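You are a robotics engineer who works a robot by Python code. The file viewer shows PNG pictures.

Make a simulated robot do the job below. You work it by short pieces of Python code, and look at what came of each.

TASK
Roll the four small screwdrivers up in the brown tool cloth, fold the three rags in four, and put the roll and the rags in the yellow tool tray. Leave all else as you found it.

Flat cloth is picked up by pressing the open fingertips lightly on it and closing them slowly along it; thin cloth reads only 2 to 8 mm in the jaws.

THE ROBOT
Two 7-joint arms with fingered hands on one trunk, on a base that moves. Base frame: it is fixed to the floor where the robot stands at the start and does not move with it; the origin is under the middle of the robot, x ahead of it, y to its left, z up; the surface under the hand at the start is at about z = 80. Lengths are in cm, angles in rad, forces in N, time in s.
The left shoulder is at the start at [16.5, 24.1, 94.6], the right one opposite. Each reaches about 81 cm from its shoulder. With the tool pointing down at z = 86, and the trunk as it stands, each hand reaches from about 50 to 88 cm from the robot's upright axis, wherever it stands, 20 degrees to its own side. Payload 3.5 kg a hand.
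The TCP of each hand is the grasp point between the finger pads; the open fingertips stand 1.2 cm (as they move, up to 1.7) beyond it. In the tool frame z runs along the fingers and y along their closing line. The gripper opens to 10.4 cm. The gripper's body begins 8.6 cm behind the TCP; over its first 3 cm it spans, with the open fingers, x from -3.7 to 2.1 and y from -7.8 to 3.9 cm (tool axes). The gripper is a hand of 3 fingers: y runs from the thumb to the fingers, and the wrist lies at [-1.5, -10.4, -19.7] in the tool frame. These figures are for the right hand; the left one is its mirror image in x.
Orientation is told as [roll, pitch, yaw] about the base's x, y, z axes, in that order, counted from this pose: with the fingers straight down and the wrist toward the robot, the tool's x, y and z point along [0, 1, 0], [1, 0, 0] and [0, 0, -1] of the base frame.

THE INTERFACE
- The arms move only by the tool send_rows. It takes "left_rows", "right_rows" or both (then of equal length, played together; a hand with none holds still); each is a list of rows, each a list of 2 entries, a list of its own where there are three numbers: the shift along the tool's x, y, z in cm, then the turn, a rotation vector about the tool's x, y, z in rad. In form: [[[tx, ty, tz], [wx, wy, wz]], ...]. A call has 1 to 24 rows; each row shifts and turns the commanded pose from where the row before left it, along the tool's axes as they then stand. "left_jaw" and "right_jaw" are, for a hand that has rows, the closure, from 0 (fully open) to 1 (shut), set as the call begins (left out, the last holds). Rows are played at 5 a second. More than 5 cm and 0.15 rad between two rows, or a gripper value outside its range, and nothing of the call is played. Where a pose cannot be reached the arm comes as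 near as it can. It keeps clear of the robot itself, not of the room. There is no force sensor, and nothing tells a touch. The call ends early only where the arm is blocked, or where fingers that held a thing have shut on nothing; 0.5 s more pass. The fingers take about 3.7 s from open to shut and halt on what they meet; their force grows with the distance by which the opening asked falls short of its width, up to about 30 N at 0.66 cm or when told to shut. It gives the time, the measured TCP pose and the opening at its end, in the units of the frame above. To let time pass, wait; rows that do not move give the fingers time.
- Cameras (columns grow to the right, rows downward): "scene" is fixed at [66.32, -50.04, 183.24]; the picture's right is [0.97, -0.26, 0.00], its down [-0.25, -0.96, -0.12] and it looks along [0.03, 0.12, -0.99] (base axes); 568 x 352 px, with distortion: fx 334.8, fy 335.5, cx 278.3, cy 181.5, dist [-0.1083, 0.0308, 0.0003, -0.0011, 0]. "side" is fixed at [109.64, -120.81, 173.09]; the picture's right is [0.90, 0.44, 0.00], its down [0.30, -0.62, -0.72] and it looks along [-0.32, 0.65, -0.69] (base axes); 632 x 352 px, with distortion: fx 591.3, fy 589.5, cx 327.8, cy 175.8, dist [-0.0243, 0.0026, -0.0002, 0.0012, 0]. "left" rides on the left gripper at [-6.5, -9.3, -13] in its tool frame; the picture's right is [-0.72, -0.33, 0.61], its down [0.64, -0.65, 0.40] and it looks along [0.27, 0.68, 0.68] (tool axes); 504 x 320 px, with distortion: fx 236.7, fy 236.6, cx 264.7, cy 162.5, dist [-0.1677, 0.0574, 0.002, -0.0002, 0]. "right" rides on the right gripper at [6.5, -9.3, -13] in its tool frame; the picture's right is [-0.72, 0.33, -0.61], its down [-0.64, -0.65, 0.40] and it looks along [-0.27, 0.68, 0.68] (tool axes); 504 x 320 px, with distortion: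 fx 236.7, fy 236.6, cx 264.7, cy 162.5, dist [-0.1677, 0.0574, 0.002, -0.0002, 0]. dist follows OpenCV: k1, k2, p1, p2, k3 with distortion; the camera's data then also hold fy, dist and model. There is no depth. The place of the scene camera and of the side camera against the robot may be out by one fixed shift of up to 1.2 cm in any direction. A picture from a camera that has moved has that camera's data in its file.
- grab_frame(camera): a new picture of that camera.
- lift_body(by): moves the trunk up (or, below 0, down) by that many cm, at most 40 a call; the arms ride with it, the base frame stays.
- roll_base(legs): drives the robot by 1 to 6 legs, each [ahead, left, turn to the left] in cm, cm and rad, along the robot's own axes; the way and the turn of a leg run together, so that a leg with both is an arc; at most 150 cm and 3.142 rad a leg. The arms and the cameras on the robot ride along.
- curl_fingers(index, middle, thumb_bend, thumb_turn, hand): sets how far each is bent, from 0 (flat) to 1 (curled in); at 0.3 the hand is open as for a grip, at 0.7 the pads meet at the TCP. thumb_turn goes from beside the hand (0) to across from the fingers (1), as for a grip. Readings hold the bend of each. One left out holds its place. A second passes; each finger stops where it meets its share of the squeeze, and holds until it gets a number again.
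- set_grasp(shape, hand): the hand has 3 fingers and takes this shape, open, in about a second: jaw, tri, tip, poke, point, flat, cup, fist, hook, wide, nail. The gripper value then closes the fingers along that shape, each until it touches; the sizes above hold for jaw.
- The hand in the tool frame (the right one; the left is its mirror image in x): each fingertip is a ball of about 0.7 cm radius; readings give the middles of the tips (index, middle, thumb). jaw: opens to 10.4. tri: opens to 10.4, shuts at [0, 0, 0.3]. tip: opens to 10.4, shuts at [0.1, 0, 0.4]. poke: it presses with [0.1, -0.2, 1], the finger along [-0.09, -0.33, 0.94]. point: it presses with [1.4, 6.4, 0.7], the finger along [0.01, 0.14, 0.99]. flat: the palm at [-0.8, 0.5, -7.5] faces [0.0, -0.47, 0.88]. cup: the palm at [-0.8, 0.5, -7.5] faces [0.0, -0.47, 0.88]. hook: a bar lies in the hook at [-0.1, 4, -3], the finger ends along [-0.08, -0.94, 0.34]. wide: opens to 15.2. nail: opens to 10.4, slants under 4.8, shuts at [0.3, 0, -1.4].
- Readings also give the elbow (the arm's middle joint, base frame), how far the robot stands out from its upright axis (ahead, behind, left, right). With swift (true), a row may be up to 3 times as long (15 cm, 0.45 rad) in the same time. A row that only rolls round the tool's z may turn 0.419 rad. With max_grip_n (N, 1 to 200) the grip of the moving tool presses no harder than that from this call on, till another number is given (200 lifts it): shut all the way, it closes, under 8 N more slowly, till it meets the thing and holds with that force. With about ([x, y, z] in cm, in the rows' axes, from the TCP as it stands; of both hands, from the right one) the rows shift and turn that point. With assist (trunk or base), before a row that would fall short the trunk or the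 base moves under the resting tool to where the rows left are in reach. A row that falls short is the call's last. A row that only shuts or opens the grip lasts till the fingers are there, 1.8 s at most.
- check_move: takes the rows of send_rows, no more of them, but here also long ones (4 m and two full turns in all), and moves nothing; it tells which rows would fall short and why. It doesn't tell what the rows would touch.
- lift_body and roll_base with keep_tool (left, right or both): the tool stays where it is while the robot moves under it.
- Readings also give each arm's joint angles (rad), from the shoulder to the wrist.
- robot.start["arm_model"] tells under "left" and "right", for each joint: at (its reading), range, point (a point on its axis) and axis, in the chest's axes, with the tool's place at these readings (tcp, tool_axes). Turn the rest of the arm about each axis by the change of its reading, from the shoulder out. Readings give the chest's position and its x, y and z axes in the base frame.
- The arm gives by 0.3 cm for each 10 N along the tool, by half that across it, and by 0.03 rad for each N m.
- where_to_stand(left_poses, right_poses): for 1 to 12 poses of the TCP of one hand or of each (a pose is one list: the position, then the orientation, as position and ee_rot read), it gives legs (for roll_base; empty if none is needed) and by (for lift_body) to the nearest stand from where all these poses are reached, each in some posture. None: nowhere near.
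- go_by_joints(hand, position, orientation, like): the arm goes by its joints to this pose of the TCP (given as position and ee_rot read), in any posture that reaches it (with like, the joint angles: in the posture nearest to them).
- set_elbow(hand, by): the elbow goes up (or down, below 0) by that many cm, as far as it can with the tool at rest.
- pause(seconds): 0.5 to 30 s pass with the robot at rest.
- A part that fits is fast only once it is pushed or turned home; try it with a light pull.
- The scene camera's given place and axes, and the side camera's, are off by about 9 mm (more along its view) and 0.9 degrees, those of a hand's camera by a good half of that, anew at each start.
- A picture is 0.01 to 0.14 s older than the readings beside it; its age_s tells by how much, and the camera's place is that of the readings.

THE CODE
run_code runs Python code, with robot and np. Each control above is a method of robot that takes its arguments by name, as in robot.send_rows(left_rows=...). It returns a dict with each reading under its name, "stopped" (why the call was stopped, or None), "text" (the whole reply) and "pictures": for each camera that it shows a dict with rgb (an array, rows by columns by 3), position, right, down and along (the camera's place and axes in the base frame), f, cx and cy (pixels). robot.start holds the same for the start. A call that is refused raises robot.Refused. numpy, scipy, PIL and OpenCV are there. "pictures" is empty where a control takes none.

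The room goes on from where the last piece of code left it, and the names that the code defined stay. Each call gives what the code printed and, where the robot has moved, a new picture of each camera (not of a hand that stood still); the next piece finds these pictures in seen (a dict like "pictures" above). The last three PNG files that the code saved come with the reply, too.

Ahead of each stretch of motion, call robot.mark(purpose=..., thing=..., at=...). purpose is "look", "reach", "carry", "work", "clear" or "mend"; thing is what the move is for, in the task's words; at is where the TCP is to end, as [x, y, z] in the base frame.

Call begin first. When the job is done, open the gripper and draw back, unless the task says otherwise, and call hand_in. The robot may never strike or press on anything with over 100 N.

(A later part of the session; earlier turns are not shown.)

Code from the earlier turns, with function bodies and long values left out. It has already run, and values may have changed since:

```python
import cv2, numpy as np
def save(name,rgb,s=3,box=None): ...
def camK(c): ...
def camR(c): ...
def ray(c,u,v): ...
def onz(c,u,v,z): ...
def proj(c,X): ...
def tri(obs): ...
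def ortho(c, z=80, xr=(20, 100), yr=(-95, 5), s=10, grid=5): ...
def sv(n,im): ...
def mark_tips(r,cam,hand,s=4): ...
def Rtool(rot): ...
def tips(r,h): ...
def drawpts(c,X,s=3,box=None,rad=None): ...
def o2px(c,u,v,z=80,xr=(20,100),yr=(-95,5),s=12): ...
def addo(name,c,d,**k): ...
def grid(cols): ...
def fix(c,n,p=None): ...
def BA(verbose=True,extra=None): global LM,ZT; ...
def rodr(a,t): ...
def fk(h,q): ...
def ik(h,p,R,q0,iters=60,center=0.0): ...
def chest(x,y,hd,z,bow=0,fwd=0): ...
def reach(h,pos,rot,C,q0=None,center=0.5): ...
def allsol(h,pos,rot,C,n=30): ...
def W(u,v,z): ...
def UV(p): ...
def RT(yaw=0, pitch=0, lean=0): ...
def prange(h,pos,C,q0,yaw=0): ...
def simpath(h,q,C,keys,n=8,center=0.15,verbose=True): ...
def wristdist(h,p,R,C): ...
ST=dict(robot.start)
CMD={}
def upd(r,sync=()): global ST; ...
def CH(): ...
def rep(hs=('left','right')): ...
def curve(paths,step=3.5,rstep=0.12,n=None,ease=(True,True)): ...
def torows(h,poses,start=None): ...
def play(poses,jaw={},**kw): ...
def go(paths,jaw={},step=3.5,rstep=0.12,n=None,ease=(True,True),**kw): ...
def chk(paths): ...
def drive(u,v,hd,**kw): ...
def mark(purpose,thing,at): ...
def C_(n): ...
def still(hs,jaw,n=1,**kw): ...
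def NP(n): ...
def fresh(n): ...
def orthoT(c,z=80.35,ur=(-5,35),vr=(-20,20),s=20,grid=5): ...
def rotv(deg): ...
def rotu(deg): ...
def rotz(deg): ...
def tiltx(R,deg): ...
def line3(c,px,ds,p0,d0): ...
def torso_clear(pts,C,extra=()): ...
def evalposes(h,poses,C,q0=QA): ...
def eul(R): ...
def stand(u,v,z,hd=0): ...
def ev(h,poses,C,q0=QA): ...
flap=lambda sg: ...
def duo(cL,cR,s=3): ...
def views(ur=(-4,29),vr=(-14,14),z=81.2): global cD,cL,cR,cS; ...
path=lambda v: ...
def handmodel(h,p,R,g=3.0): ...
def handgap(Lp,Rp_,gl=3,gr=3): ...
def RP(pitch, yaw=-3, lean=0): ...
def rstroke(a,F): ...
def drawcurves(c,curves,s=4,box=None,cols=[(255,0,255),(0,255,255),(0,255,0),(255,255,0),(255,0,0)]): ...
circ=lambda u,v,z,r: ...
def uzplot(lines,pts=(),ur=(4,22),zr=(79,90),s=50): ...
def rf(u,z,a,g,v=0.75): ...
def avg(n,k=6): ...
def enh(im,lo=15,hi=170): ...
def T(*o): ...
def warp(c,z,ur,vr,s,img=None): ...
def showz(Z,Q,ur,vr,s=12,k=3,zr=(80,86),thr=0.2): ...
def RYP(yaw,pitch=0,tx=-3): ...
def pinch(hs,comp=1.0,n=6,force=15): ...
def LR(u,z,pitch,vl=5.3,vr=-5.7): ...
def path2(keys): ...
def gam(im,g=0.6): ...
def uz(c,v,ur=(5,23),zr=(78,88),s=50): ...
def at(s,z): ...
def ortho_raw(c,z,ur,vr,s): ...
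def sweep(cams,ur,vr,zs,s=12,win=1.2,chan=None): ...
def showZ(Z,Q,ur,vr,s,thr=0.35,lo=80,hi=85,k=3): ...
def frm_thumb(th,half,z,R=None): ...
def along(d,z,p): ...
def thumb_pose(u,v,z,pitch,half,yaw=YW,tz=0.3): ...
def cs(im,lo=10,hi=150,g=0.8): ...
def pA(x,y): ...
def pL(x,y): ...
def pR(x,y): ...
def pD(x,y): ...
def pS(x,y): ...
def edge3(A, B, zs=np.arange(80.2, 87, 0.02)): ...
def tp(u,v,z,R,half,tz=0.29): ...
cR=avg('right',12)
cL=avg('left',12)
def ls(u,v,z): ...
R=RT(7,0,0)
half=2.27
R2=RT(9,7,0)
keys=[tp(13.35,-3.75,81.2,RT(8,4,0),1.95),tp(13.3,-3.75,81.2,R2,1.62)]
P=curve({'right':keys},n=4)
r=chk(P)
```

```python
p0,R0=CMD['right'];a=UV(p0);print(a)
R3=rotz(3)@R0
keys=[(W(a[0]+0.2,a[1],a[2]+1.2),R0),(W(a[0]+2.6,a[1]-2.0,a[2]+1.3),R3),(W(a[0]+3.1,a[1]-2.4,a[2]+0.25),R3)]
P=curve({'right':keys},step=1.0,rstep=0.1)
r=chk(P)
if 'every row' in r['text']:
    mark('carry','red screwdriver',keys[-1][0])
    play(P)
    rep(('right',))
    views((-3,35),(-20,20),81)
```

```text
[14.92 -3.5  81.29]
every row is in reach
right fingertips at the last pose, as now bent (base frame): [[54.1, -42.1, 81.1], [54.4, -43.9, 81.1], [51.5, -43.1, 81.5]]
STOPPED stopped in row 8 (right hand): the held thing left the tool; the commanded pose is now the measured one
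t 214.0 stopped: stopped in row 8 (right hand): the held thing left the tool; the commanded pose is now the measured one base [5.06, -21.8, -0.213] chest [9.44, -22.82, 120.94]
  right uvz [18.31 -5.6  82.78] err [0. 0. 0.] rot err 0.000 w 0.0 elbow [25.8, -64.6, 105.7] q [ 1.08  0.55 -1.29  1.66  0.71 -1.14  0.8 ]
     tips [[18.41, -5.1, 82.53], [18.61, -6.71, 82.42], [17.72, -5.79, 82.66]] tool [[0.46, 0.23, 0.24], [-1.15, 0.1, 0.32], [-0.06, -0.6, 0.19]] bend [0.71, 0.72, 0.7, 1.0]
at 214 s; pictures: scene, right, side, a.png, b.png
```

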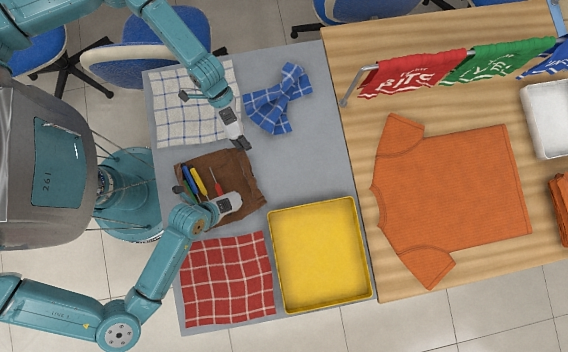

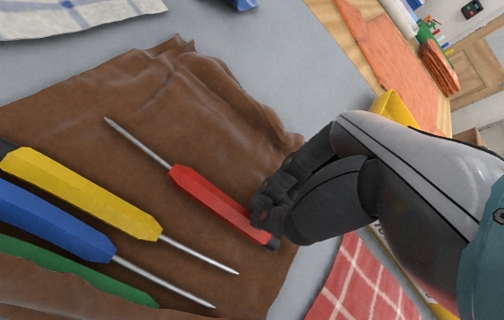

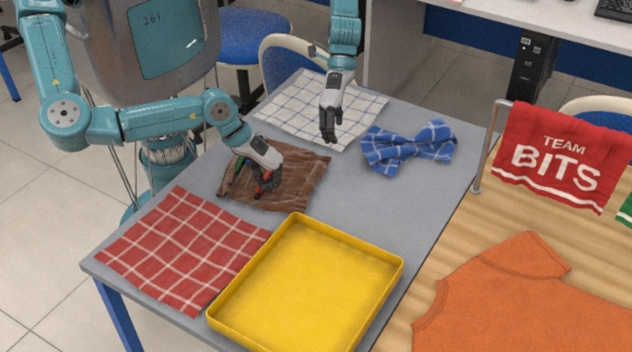

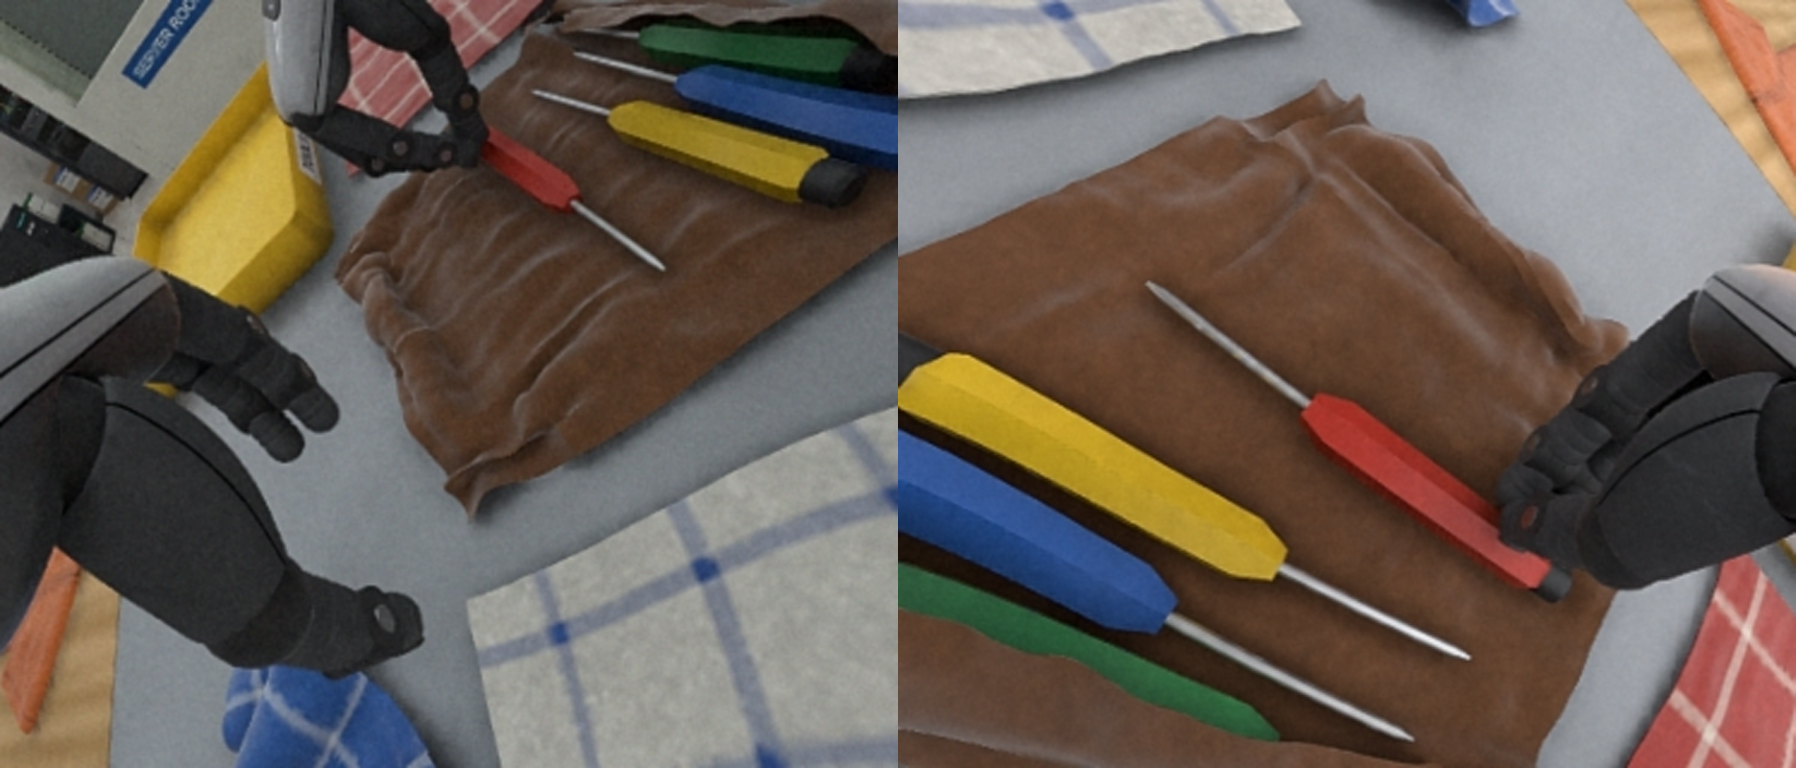

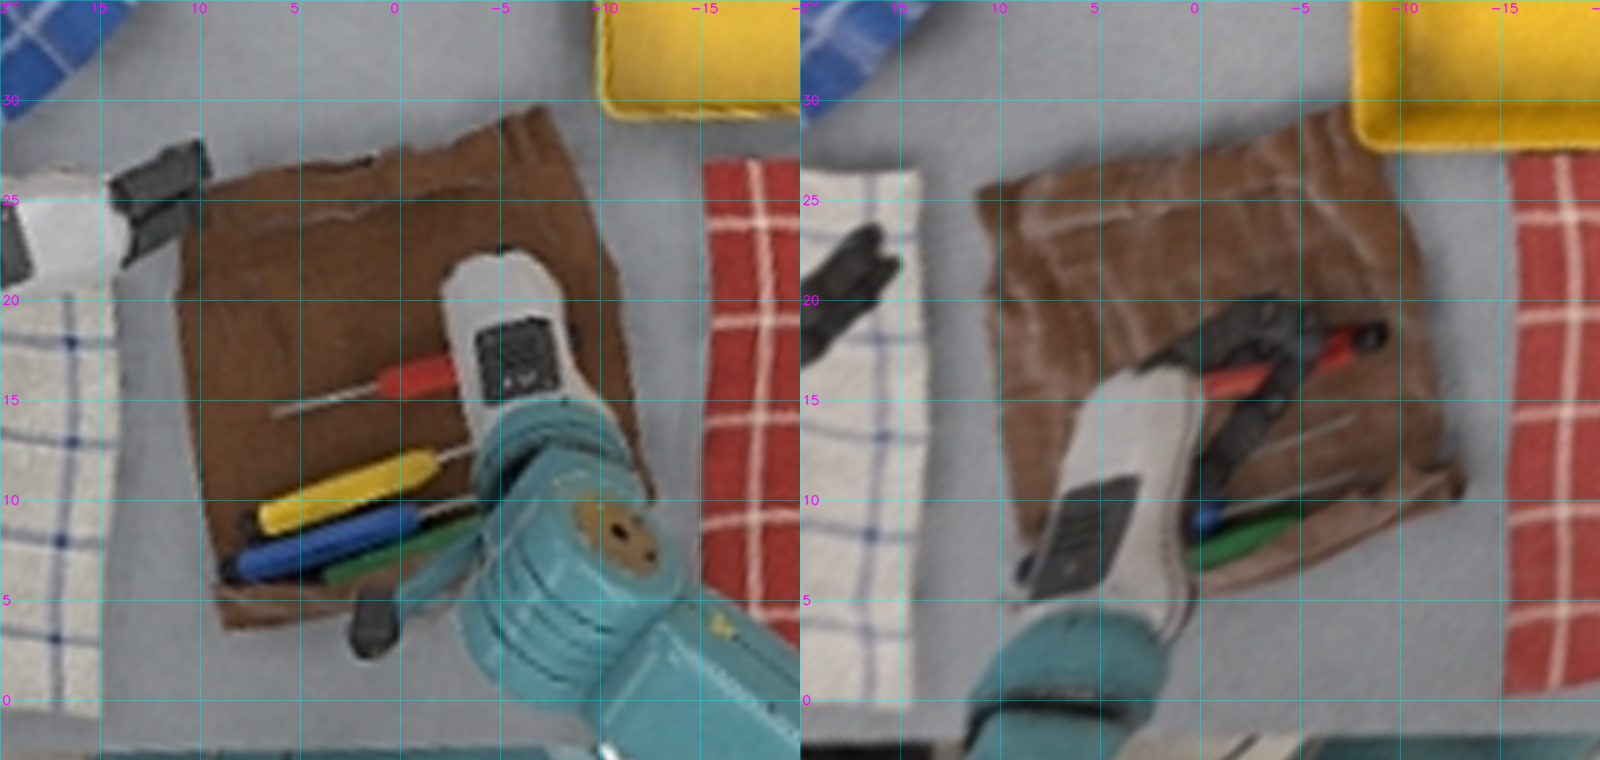

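```python
def A(L,Rr):
    return T((cL,(L[0]+.5)/2.4-.5+130,(L[1]+.5)/2.4-.5),(cR,(Rr[0]-898+.5)/2.4-.5,(Rr[1]+.5)/2.4-.5))
def AL(L,z): X=onz(cL,(L[0]+.5)/2.4-.5+130,(L[1]+.5)/2.4-.5,z);print(UV(X));return X
def AR(Rr,z): X=onz(cR,(Rr[0]-898+.5)/2.4-.5,(Rr[1]+.5)/2.4-.5,z);print(UV(X));return X
print('yellow');A((612,109),(1283,567));A((533,92),(1470,658));AL((852,184),81.2)
print('blue');A((679,80),(1170,619));A((573,54),(1414,739))
print('red');A((574,205),(1308,404));A((665,269),(1146,283));AR((1562,588),81.0)
print('green');AL((642,40),81.15);AL((560,27),81.1)
sv('c.png',np.hstack([orthoT(cL,81.2,(0,22),(-14,12),30,2),orthoT(cR,81.2,(0,22),(-14,12),30,2)]))
```

```text
yellow
[11.98 -1.92 81.43] [0.07, 0.07]
[14.1  -7.79 80.88] [0.12, 0.12]
[ 8.44  7.78 81.2 ]
blue
[ 9.3  -1.03 81.17] [0.02, 0.02]
[11.39 -7.94 80.94] [0.05, 0.05]
red
[15.62  1.13 81.03] [0.09, 0.09]
[14.17  6.65 81.1 ] [0.07, 0.07]
[18.13 -8.95 81.  ]
green
[ 8.97 -4.83 81.15]
[ 10.86 -10.49  81.1 ]
at 214 s; pictures: c.png
```

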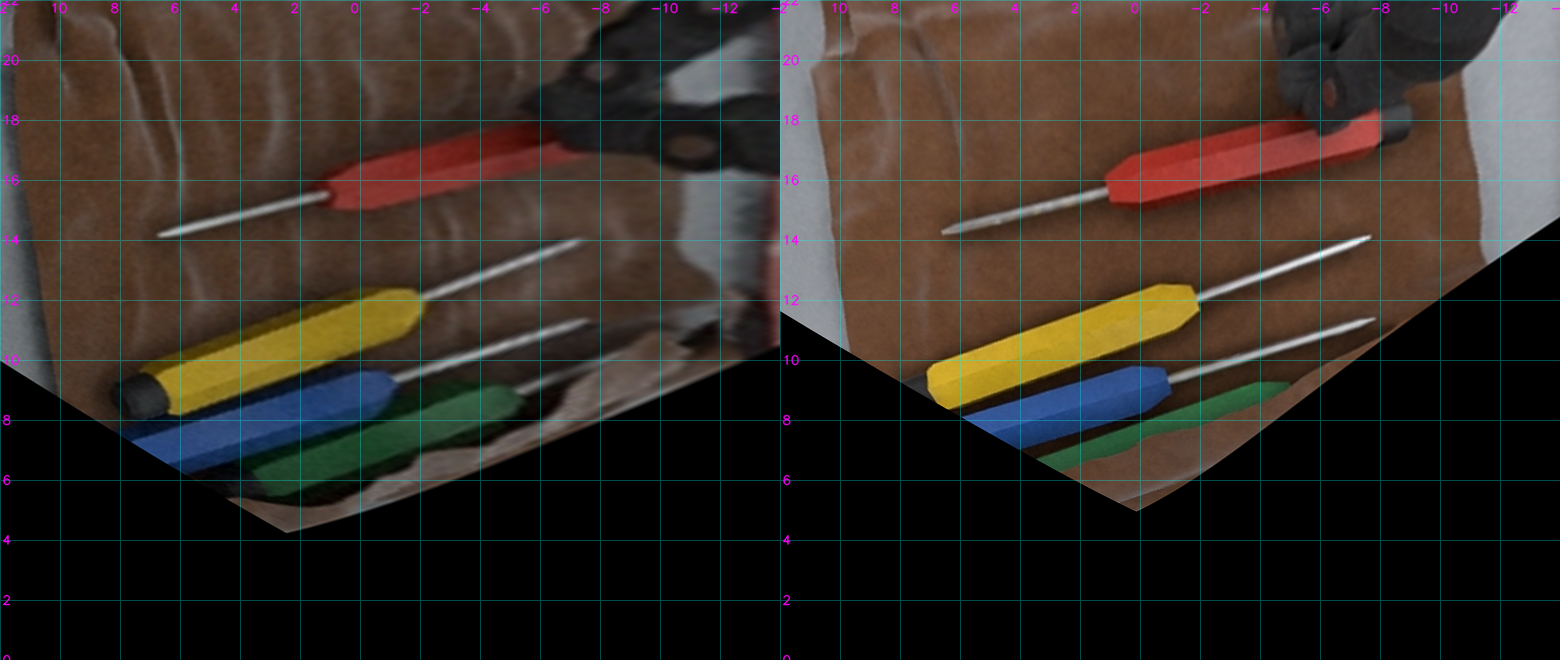

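```python
yw=19;R=RT(yw,0,0);e=np.array([np.cos(np.radians(yw)),np.sin(np.radians(yw))]);B=np.array([8.65,0.9]);half=2.05
def th(s,z): q=B+e*s;return tp(q[0],q[1],z,R,half)
keys=[(W(16,-3.5,84.8),RT(14,4,0)),th(1.3,84.2),th(1.15,82.6),th(1.75,81.95),th(2.2,81.6),th(2.1,81.05)]
P1=curve({'right':keys[:3]},step=2.0,rstep=0.1,ease=(True,True))
CM=dict(CMD);CMD['right']=P1['right'][-1];P2=curve({'right':keys[3:]},step=0.55,rstep=0.1,ease=(False,True));CMD.update(CM)
P={'right':P1['right']+P2['right']};print(len(P['right']))
r=chk(P)
if 'every row' in r['text']:
    mark('reach','yellow screwdriver',keys[-1][0])
    play(P,{'right':0.74})
    rep(('right',))
    views((-3,35),(-20,20),81)
```

```text
14
every row is in reach
right fingertips at the last pose, as now bent (base frame): [[49.1, -33.9, 80.9], [49.3, -35.4, 80.9], [48.4, -34.6, 81.0]]
t 217.2 stopped: None base [5.05, -21.8, -0.213] chest [9.41, -22.82, 121.03]
  right uvz [12.53  2.27 81.31] err [-0.05  0.03 -0.03] rot err 0.004 w 2.78 elbow [24.8, -62.3, 102.5] q [ 0.97  0.48 -1.39  1.86  0.39 -1.18  0.98]
     tips [[14.17, 3.48, 80.92], [14.82, 1.86, 80.93], [10.51, 1.58, 81.04]] tool [[0.6, 1.95, 0.39], [-1.14, 2.03, 0.39], [0.0, -2.13, 0.27]] bend [0.6, 0.6, 0.59, 1.0]
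at 217 s; pictures: scene, right, side, a.png, b.png
```

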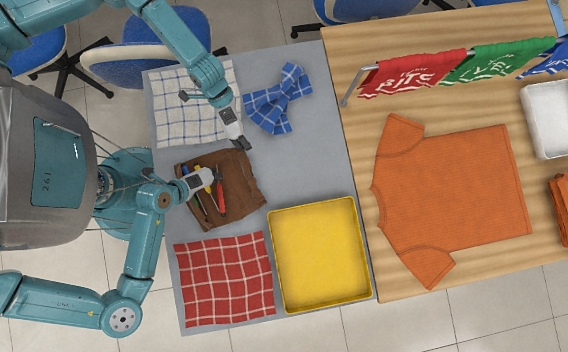

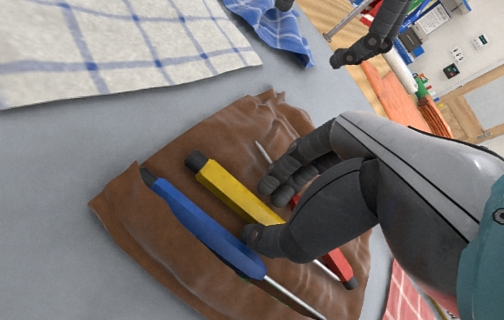

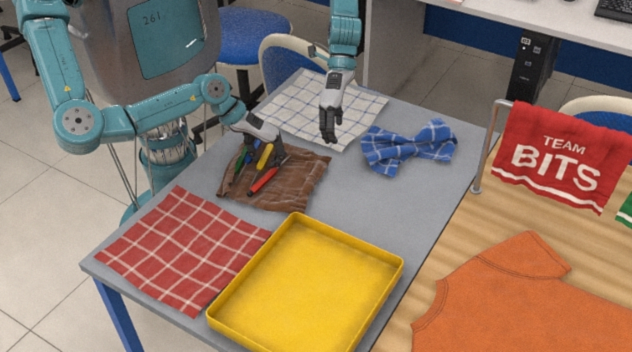

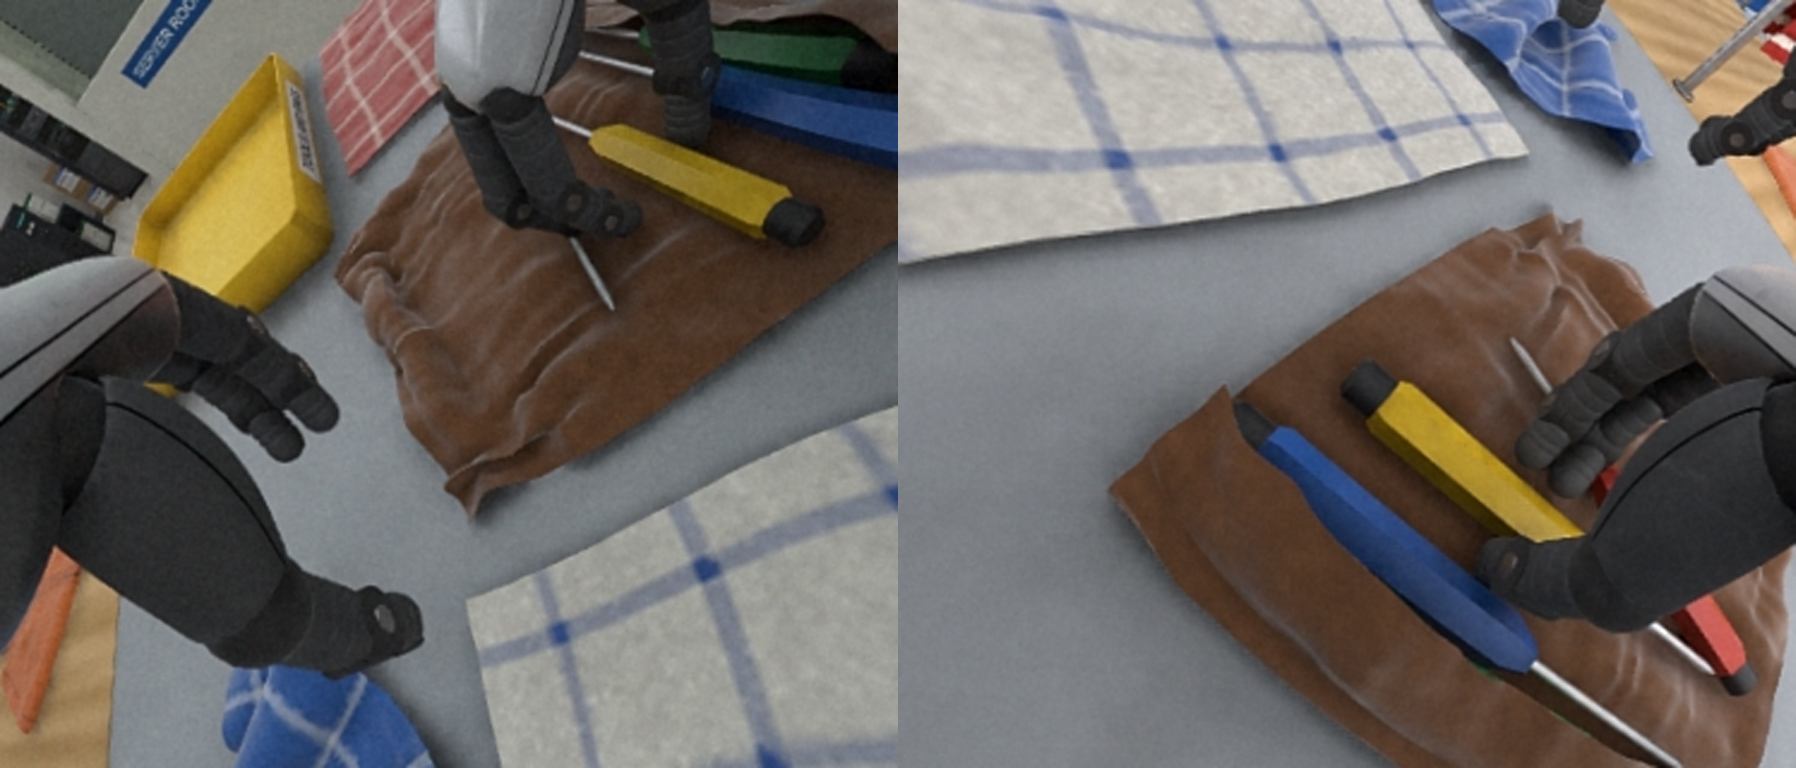

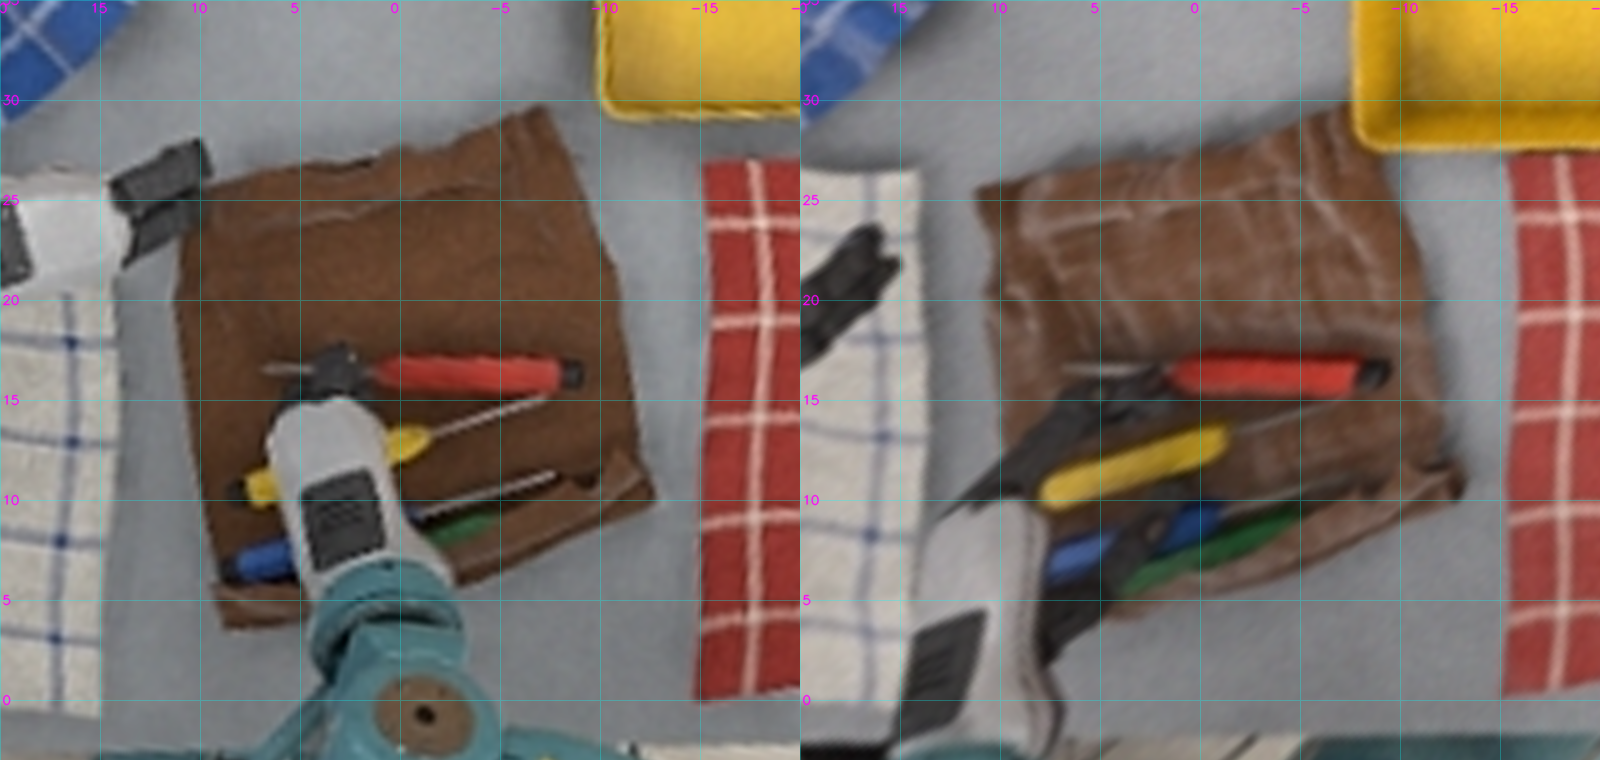

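```python
mark('reach','yellow screwdriver',CMD['right'][0])
p0,R0=CMD['right']
play({'right':[(p0+R0[:,1]*[1,1,0]*(-0.1*k)+np.array([0,0,0.02*k]),R0) for k in (1,2,3,3)]},{'right':1},max_grip_n=9)
rep(('right',))
p0,R0=CMD['right']
if ST['right_grip_width']>1.0:
    mark('carry','yellow screwdriver',p0+[0,0,2.6])
    go({'right':[(p0+np.array([0,0,2.6]),R0)]},step=0.8)
    rep(('right',))
views((-3,35),(-20,20),81)
```

```text
t 218.4 stopped: None base [5.05, -21.8, -0.213] chest [9.4, -22.82, 121.03]
  right uvz [12.25  2.13 81.34] err [-0.04 -0.02 -0.06] rot err 0.004 w 1.36 elbow [24.7, -62.5, 102.5] q [ 0.96  0.48 -1.39  1.88  0.38 -1.19  0.98]
     tips [[13.26, 3.14, 80.99], [13.81, 1.58, 81.04], [10.71, 1.62, 80.97]] tool [[0.63, 1.29, 0.35], [-1.03, 1.3, 0.3], [0.02, -1.62, 0.37]] bend [0.65, 0.66, 0.64, 1.0]
t 219.9 stopped: None base [5.05, -21.8, -0.213] chest [9.41, -22.83, 121.03]
  right uvz [12.22  2.14 83.95] err [-0.07 -0.01 -0.05] rot err 0.004 w 1.33 elbow [25.2, -62.8, 103.3] q [ 1.    0.49 -1.36  1.94  0.43 -1.25  0.97]
     tips [[13.23, 3.15, 83.6], [13.78, 1.58, 83.66], [10.83, 1.67, 83.68]] tool [[0.63, 1.29, 0.35], [-1.03, 1.3, 0.3], [0.01, -1.46, 0.27]] bend [0.65, 0.66, 0.64, 1.0]
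at 220 s; pictures: scene, right, side, a.png, b.png
```

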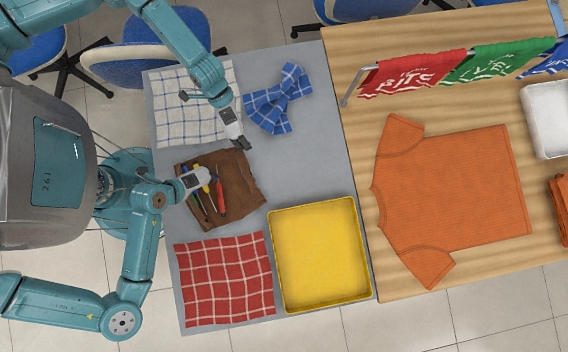

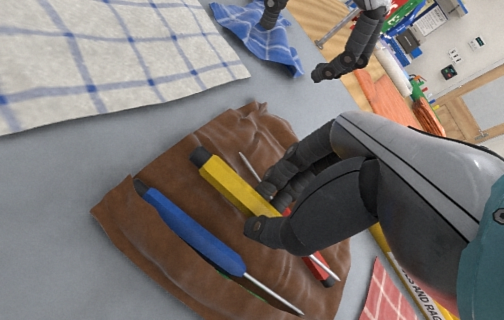

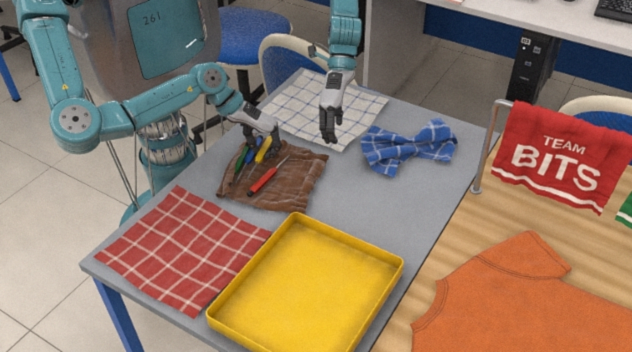

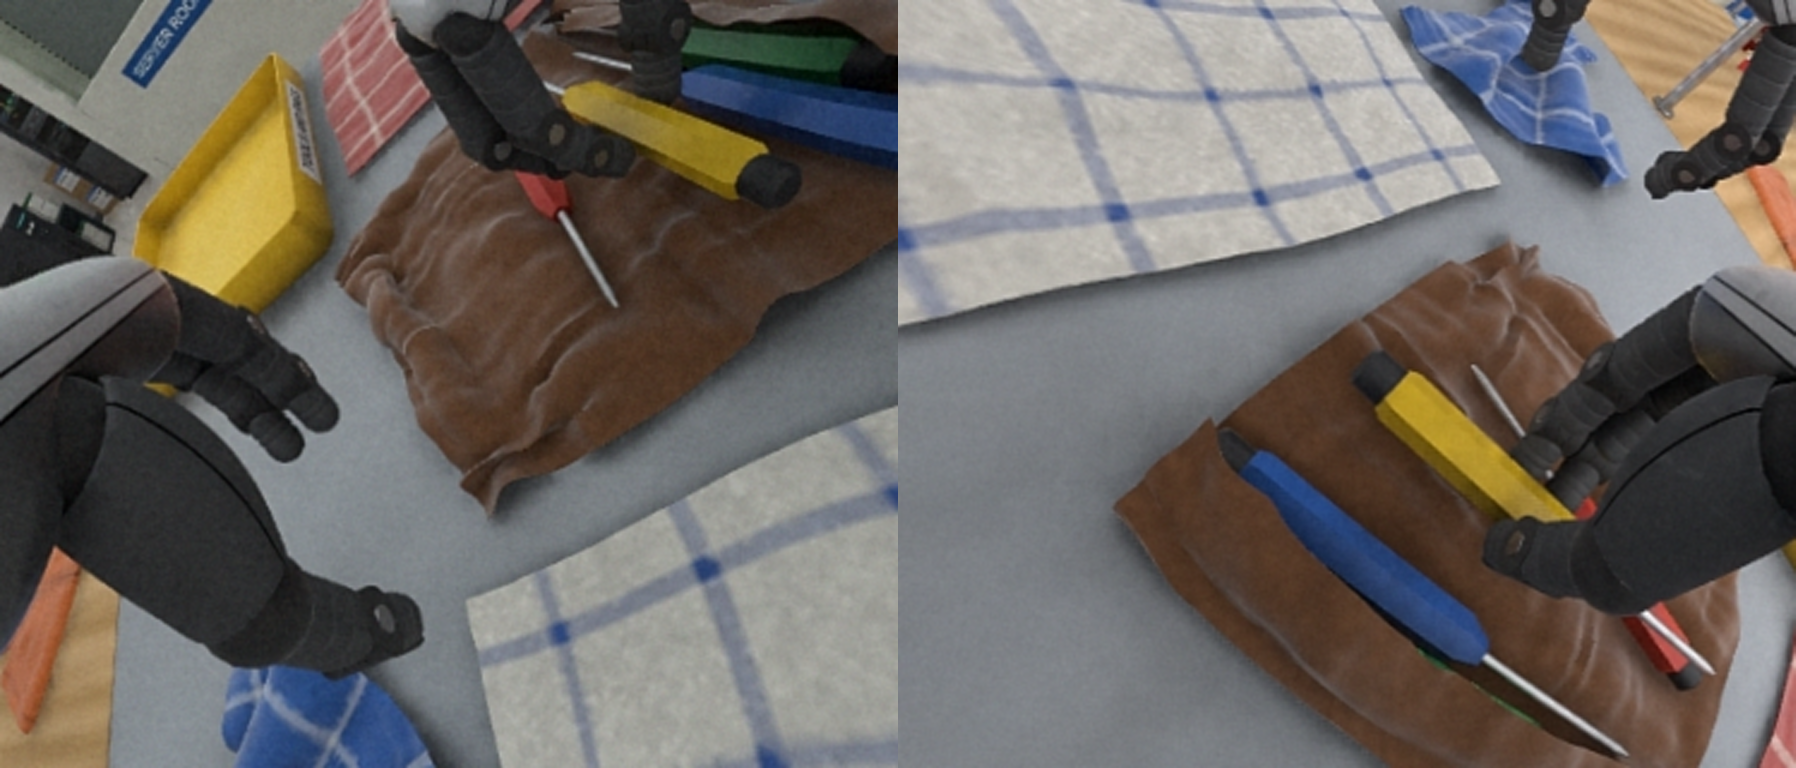

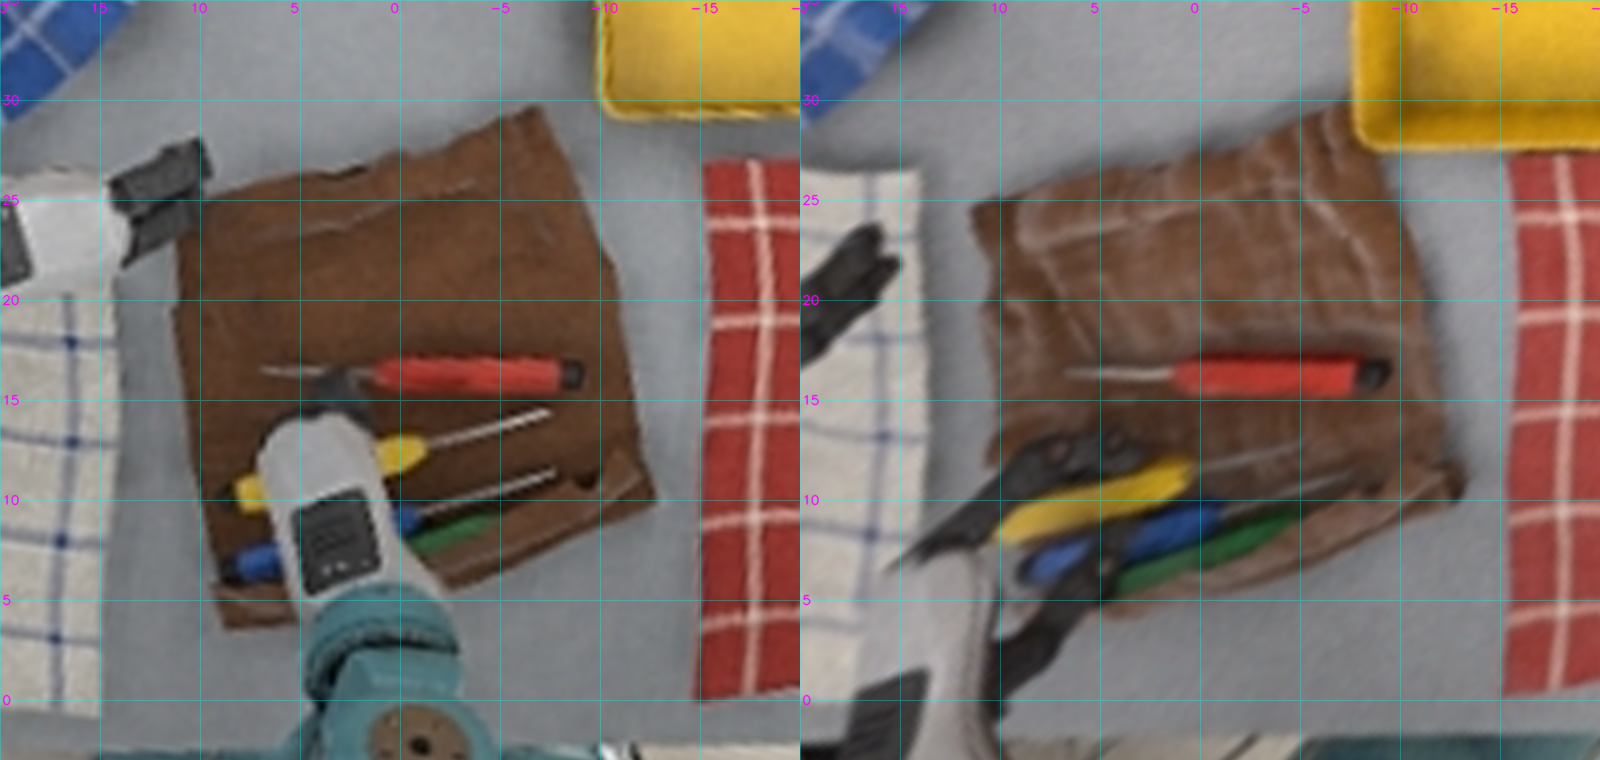

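```python
A((778,184),(1364,366))
for z in (83.7,83.9,84.1):
    print(z);AL((778,184),z);AL((567,97),z);AR((1714,672),z)
sv('c.png',np.hstack([orthoT(cL,83.9,(0,22),(-14,12),30,2),orthoT(cR,83.9,(0,22),(-14,12),30,2)]))
cS=avg('scene');cD=avg('side')
sv('d.png',np.hstack([orthoT(cS,81.3,(0,22),(-14,12),30,2),orthoT(cD,81.3,(0,22),(-14,12),30,2)]))
```

```text
[10.36  8.32 83.71] [0.1, 0.1]
83.7
[10.42  8.23 83.7 ]
[13.21 -1.48 83.7 ]
[14.91 -7.46 83.7 ]
83.9
[10.47  8.38 83.9 ]
[13.23 -1.2  83.9 ]
[14.7  -7.27 83.9 ]
84.1
[10.52  8.53 84.1 ]
[13.25 -0.92 84.1 ]
[14.49 -7.08 84.1 ]
at 220 s; pictures: c.png, d.png
```

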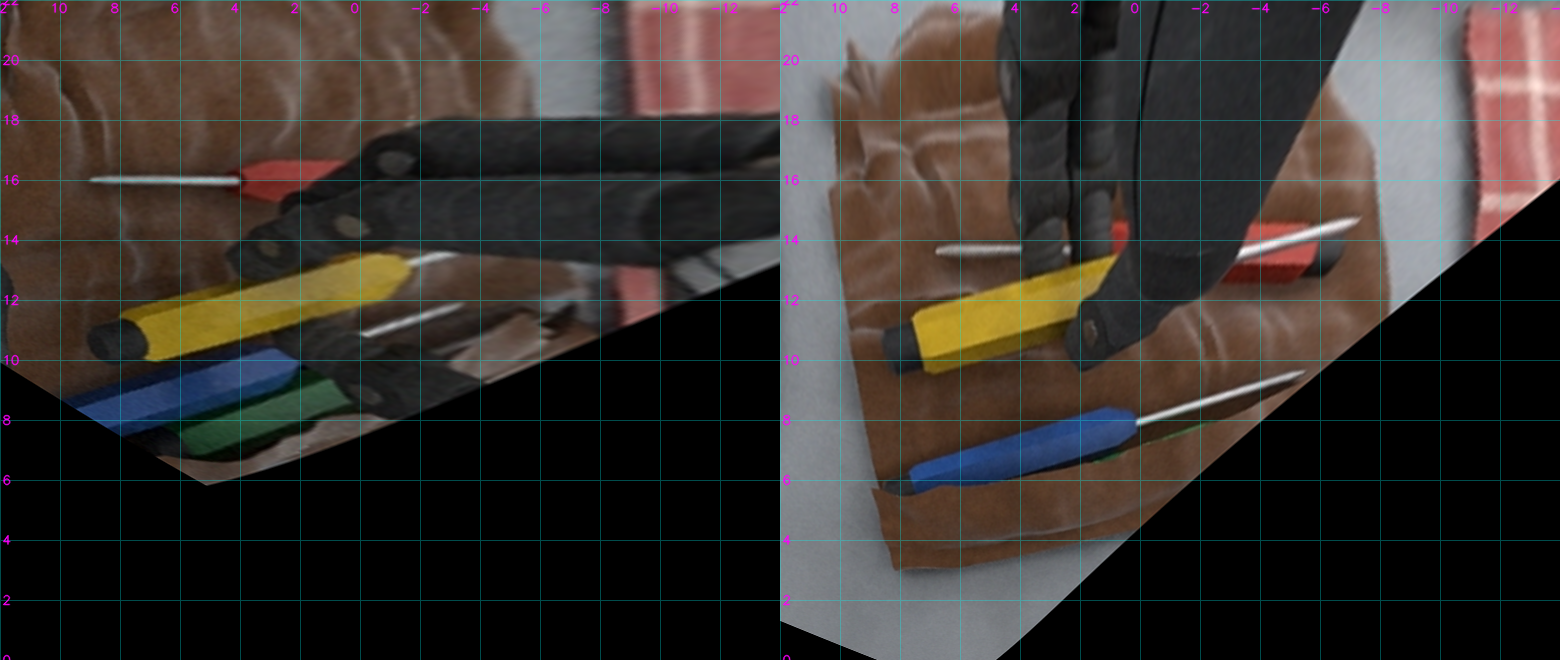

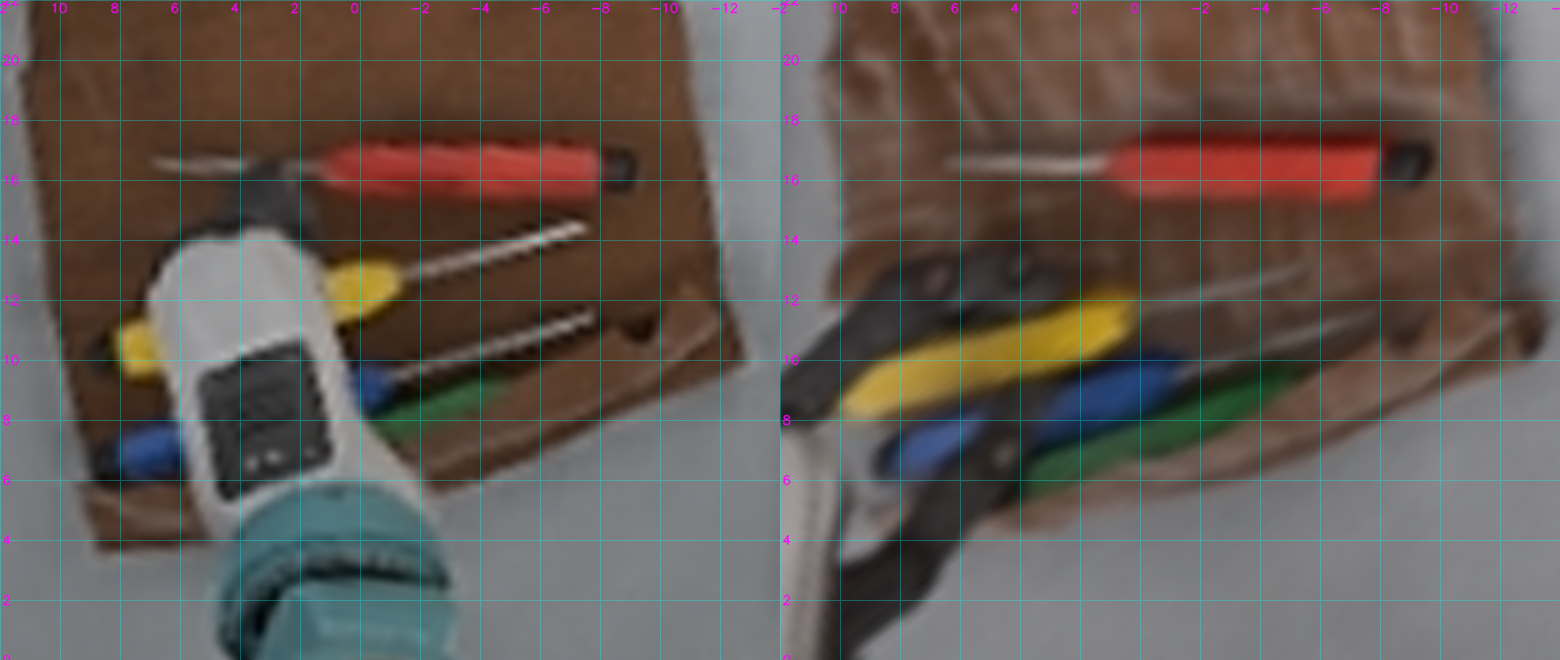

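```python
p0,R0=CMD['right'];R1=rotz(1.5)@R0
keys=[(W(9.6,1.7,83.75),R1),(W(7.9,1.45,83.45),R1),(W(7.7,1.4,83.1),R1)]
P=curve({'right':keys},step=1.2,rstep=0.1)
r=chk(P)
if 'every row' in r['text']:
    mark('carry','yellow screwdriver',keys[-1][0])
    play(P)
    rep(('right',))
    views((-3,35),(-20,20),81)
```

```text
every row is in reach
right fingertips at the last pose, as now bent (base frame): [[45.1, -33.9, 82.6], [45.6, -35.5, 82.6], [42.6, -35.2, 82.7]]
t 221.6 stopped: None base [5.05, -21.8, -0.213] chest [9.41, -22.83, 121.04]
  right uvz [ 7.63  1.35 83.01] err [-0.08 -0.05 -0.09] rot err 0.008 w 1.33 elbow [22.9, -64.5, 102.6] q [ 0.94  0.57 -1.41  2.09  0.34 -1.28  1.03]
     tips [[8.63, 2.38, 82.66], [9.2, 0.83, 82.72], [6.26, 0.85, 82.74]] tool [[0.63, 1.29, 0.35], [-1.03, 1.3, 0.3], [0.01, -1.46, 0.27]] bend [0.65, 0.66, 0.64, 1.0]
at 222 s; pictures: scene, right, side, a.png, b.png
```

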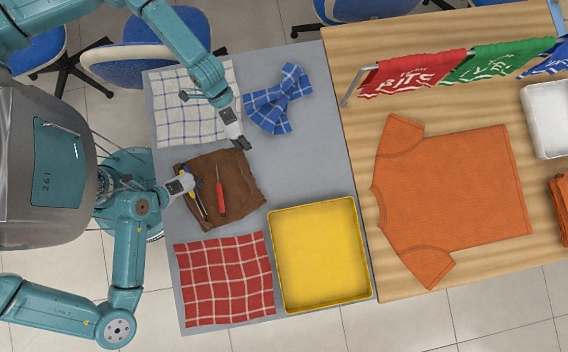

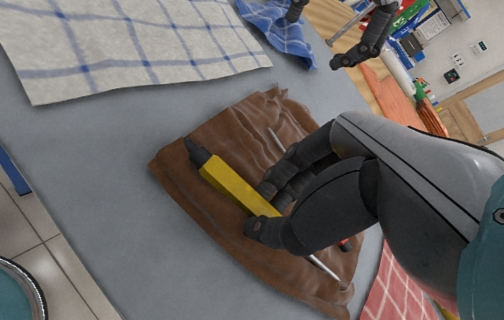

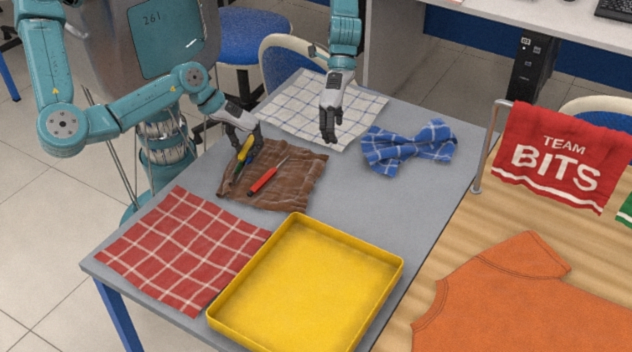

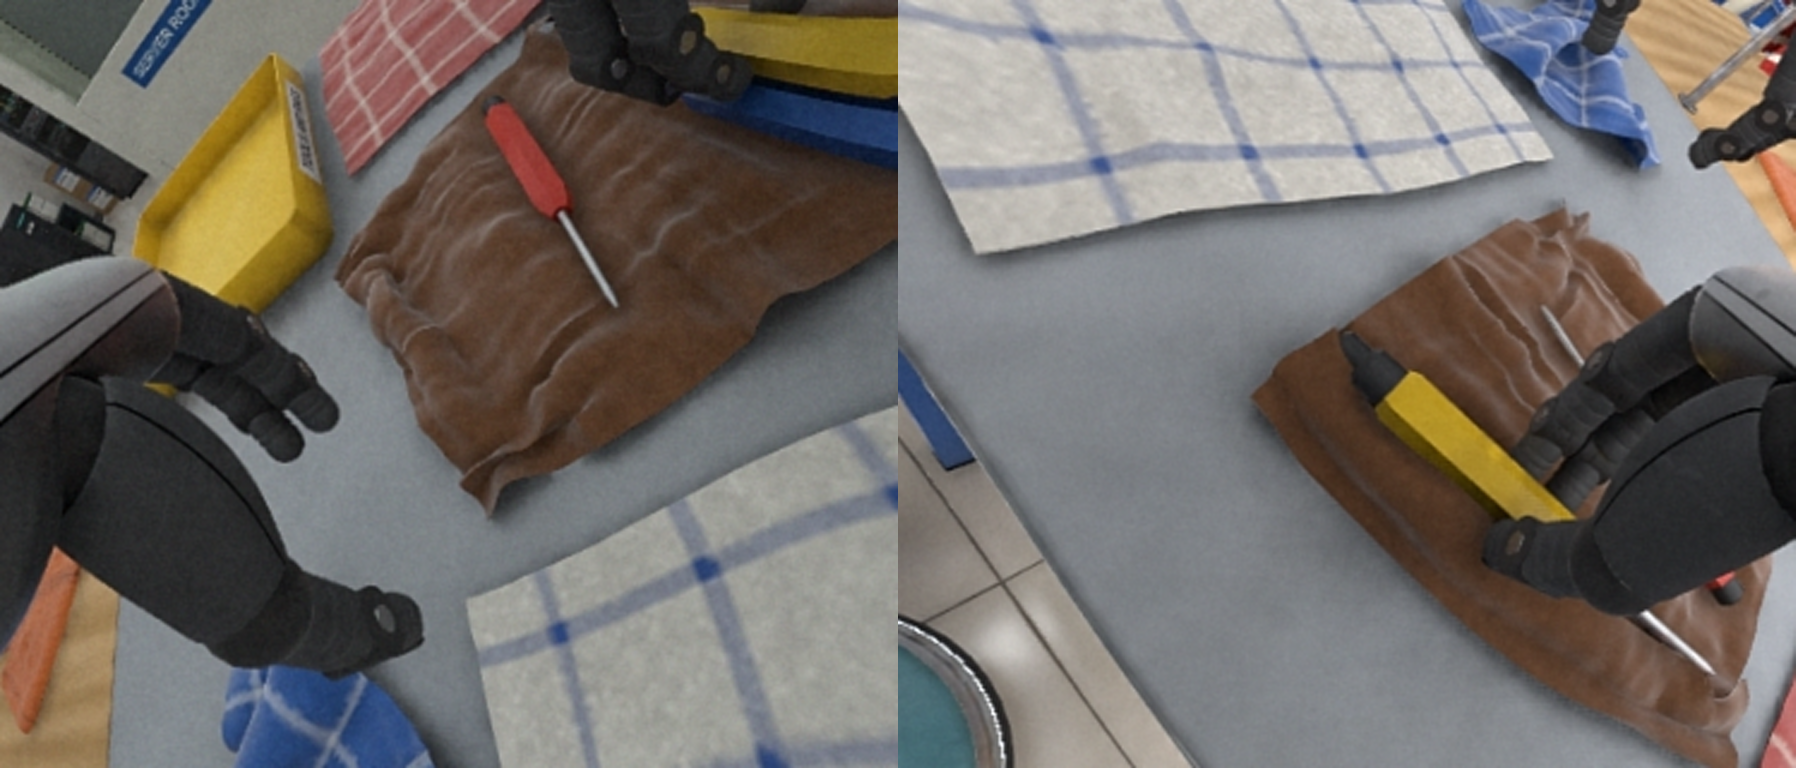

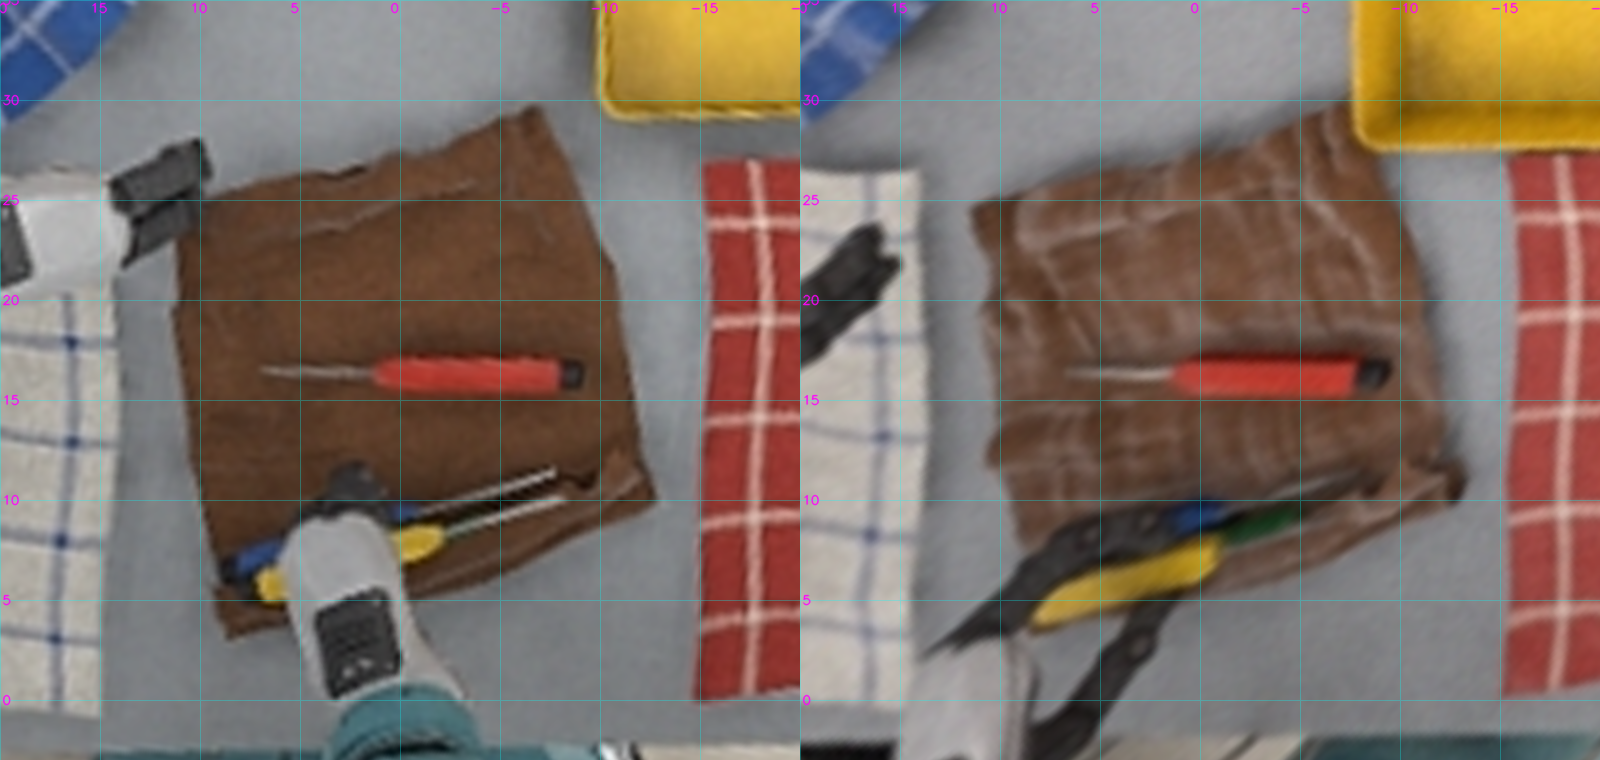

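```python
p0,R0=CMD['right']
Rp=RYP(99,0,-1.3)
keys=[(W(7.75,1.4,85.2),R0),(W(12,0.3,87),RYP(45,0,-0.5)),(W(18.3,-2.2,85),RYP(95,0,-1.3)),(W(19,-2.5,81.6),Rp)]
P=curve({'right':keys},step=2.5,rstep=0.14)
r=chk(P);print(len(P['right']),handgap(CMD['left'],keys[-1],6,3),handgap(CMD['left'],keys[-2],6,3),handgap(CMD['left'],keys[1],6,3))
mark('clear','yellow screwdriver',keys[0][0])
still(['right'],0.76,2)
rep(('right',))
views((-3,35),(-20,20),81)
```

```text
every row is in reach
right fingertips at the last pose, as now bent (base frame): [[54.3, -38.5, 81.2], [56.0, -38.3, 81.2], [55.0, -41.2, 81.2]]
17 (6.0, 3, 9) (5.4, 3, 6) (8.1, 5, 6)
t 223.0 stopped: None base [5.05, -21.8, -0.213] chest [9.41, -22.82, 121.04]
  right uvz [ 7.65  1.36 83.03] err [-0.06 -0.04 -0.07] rot err 0.008 w 2.35 elbow [22.9, -64.5, 102.7] q [ 0.94  0.57 -1.41  2.09  0.35 -1.28  1.03]
     tips [[9.34, 2.61, 82.64], [9.94, 1.04, 82.58], [5.67, 0.74, 82.72]] tool [[0.59, 2.02, 0.39], [-1.09, 2.04, 0.46], [0.1, -2.07, 0.31]] bend [0.6, 0.6, 0.61, 1.0]
at 223 s; pictures: scene, right, side, a.png, b.png
```

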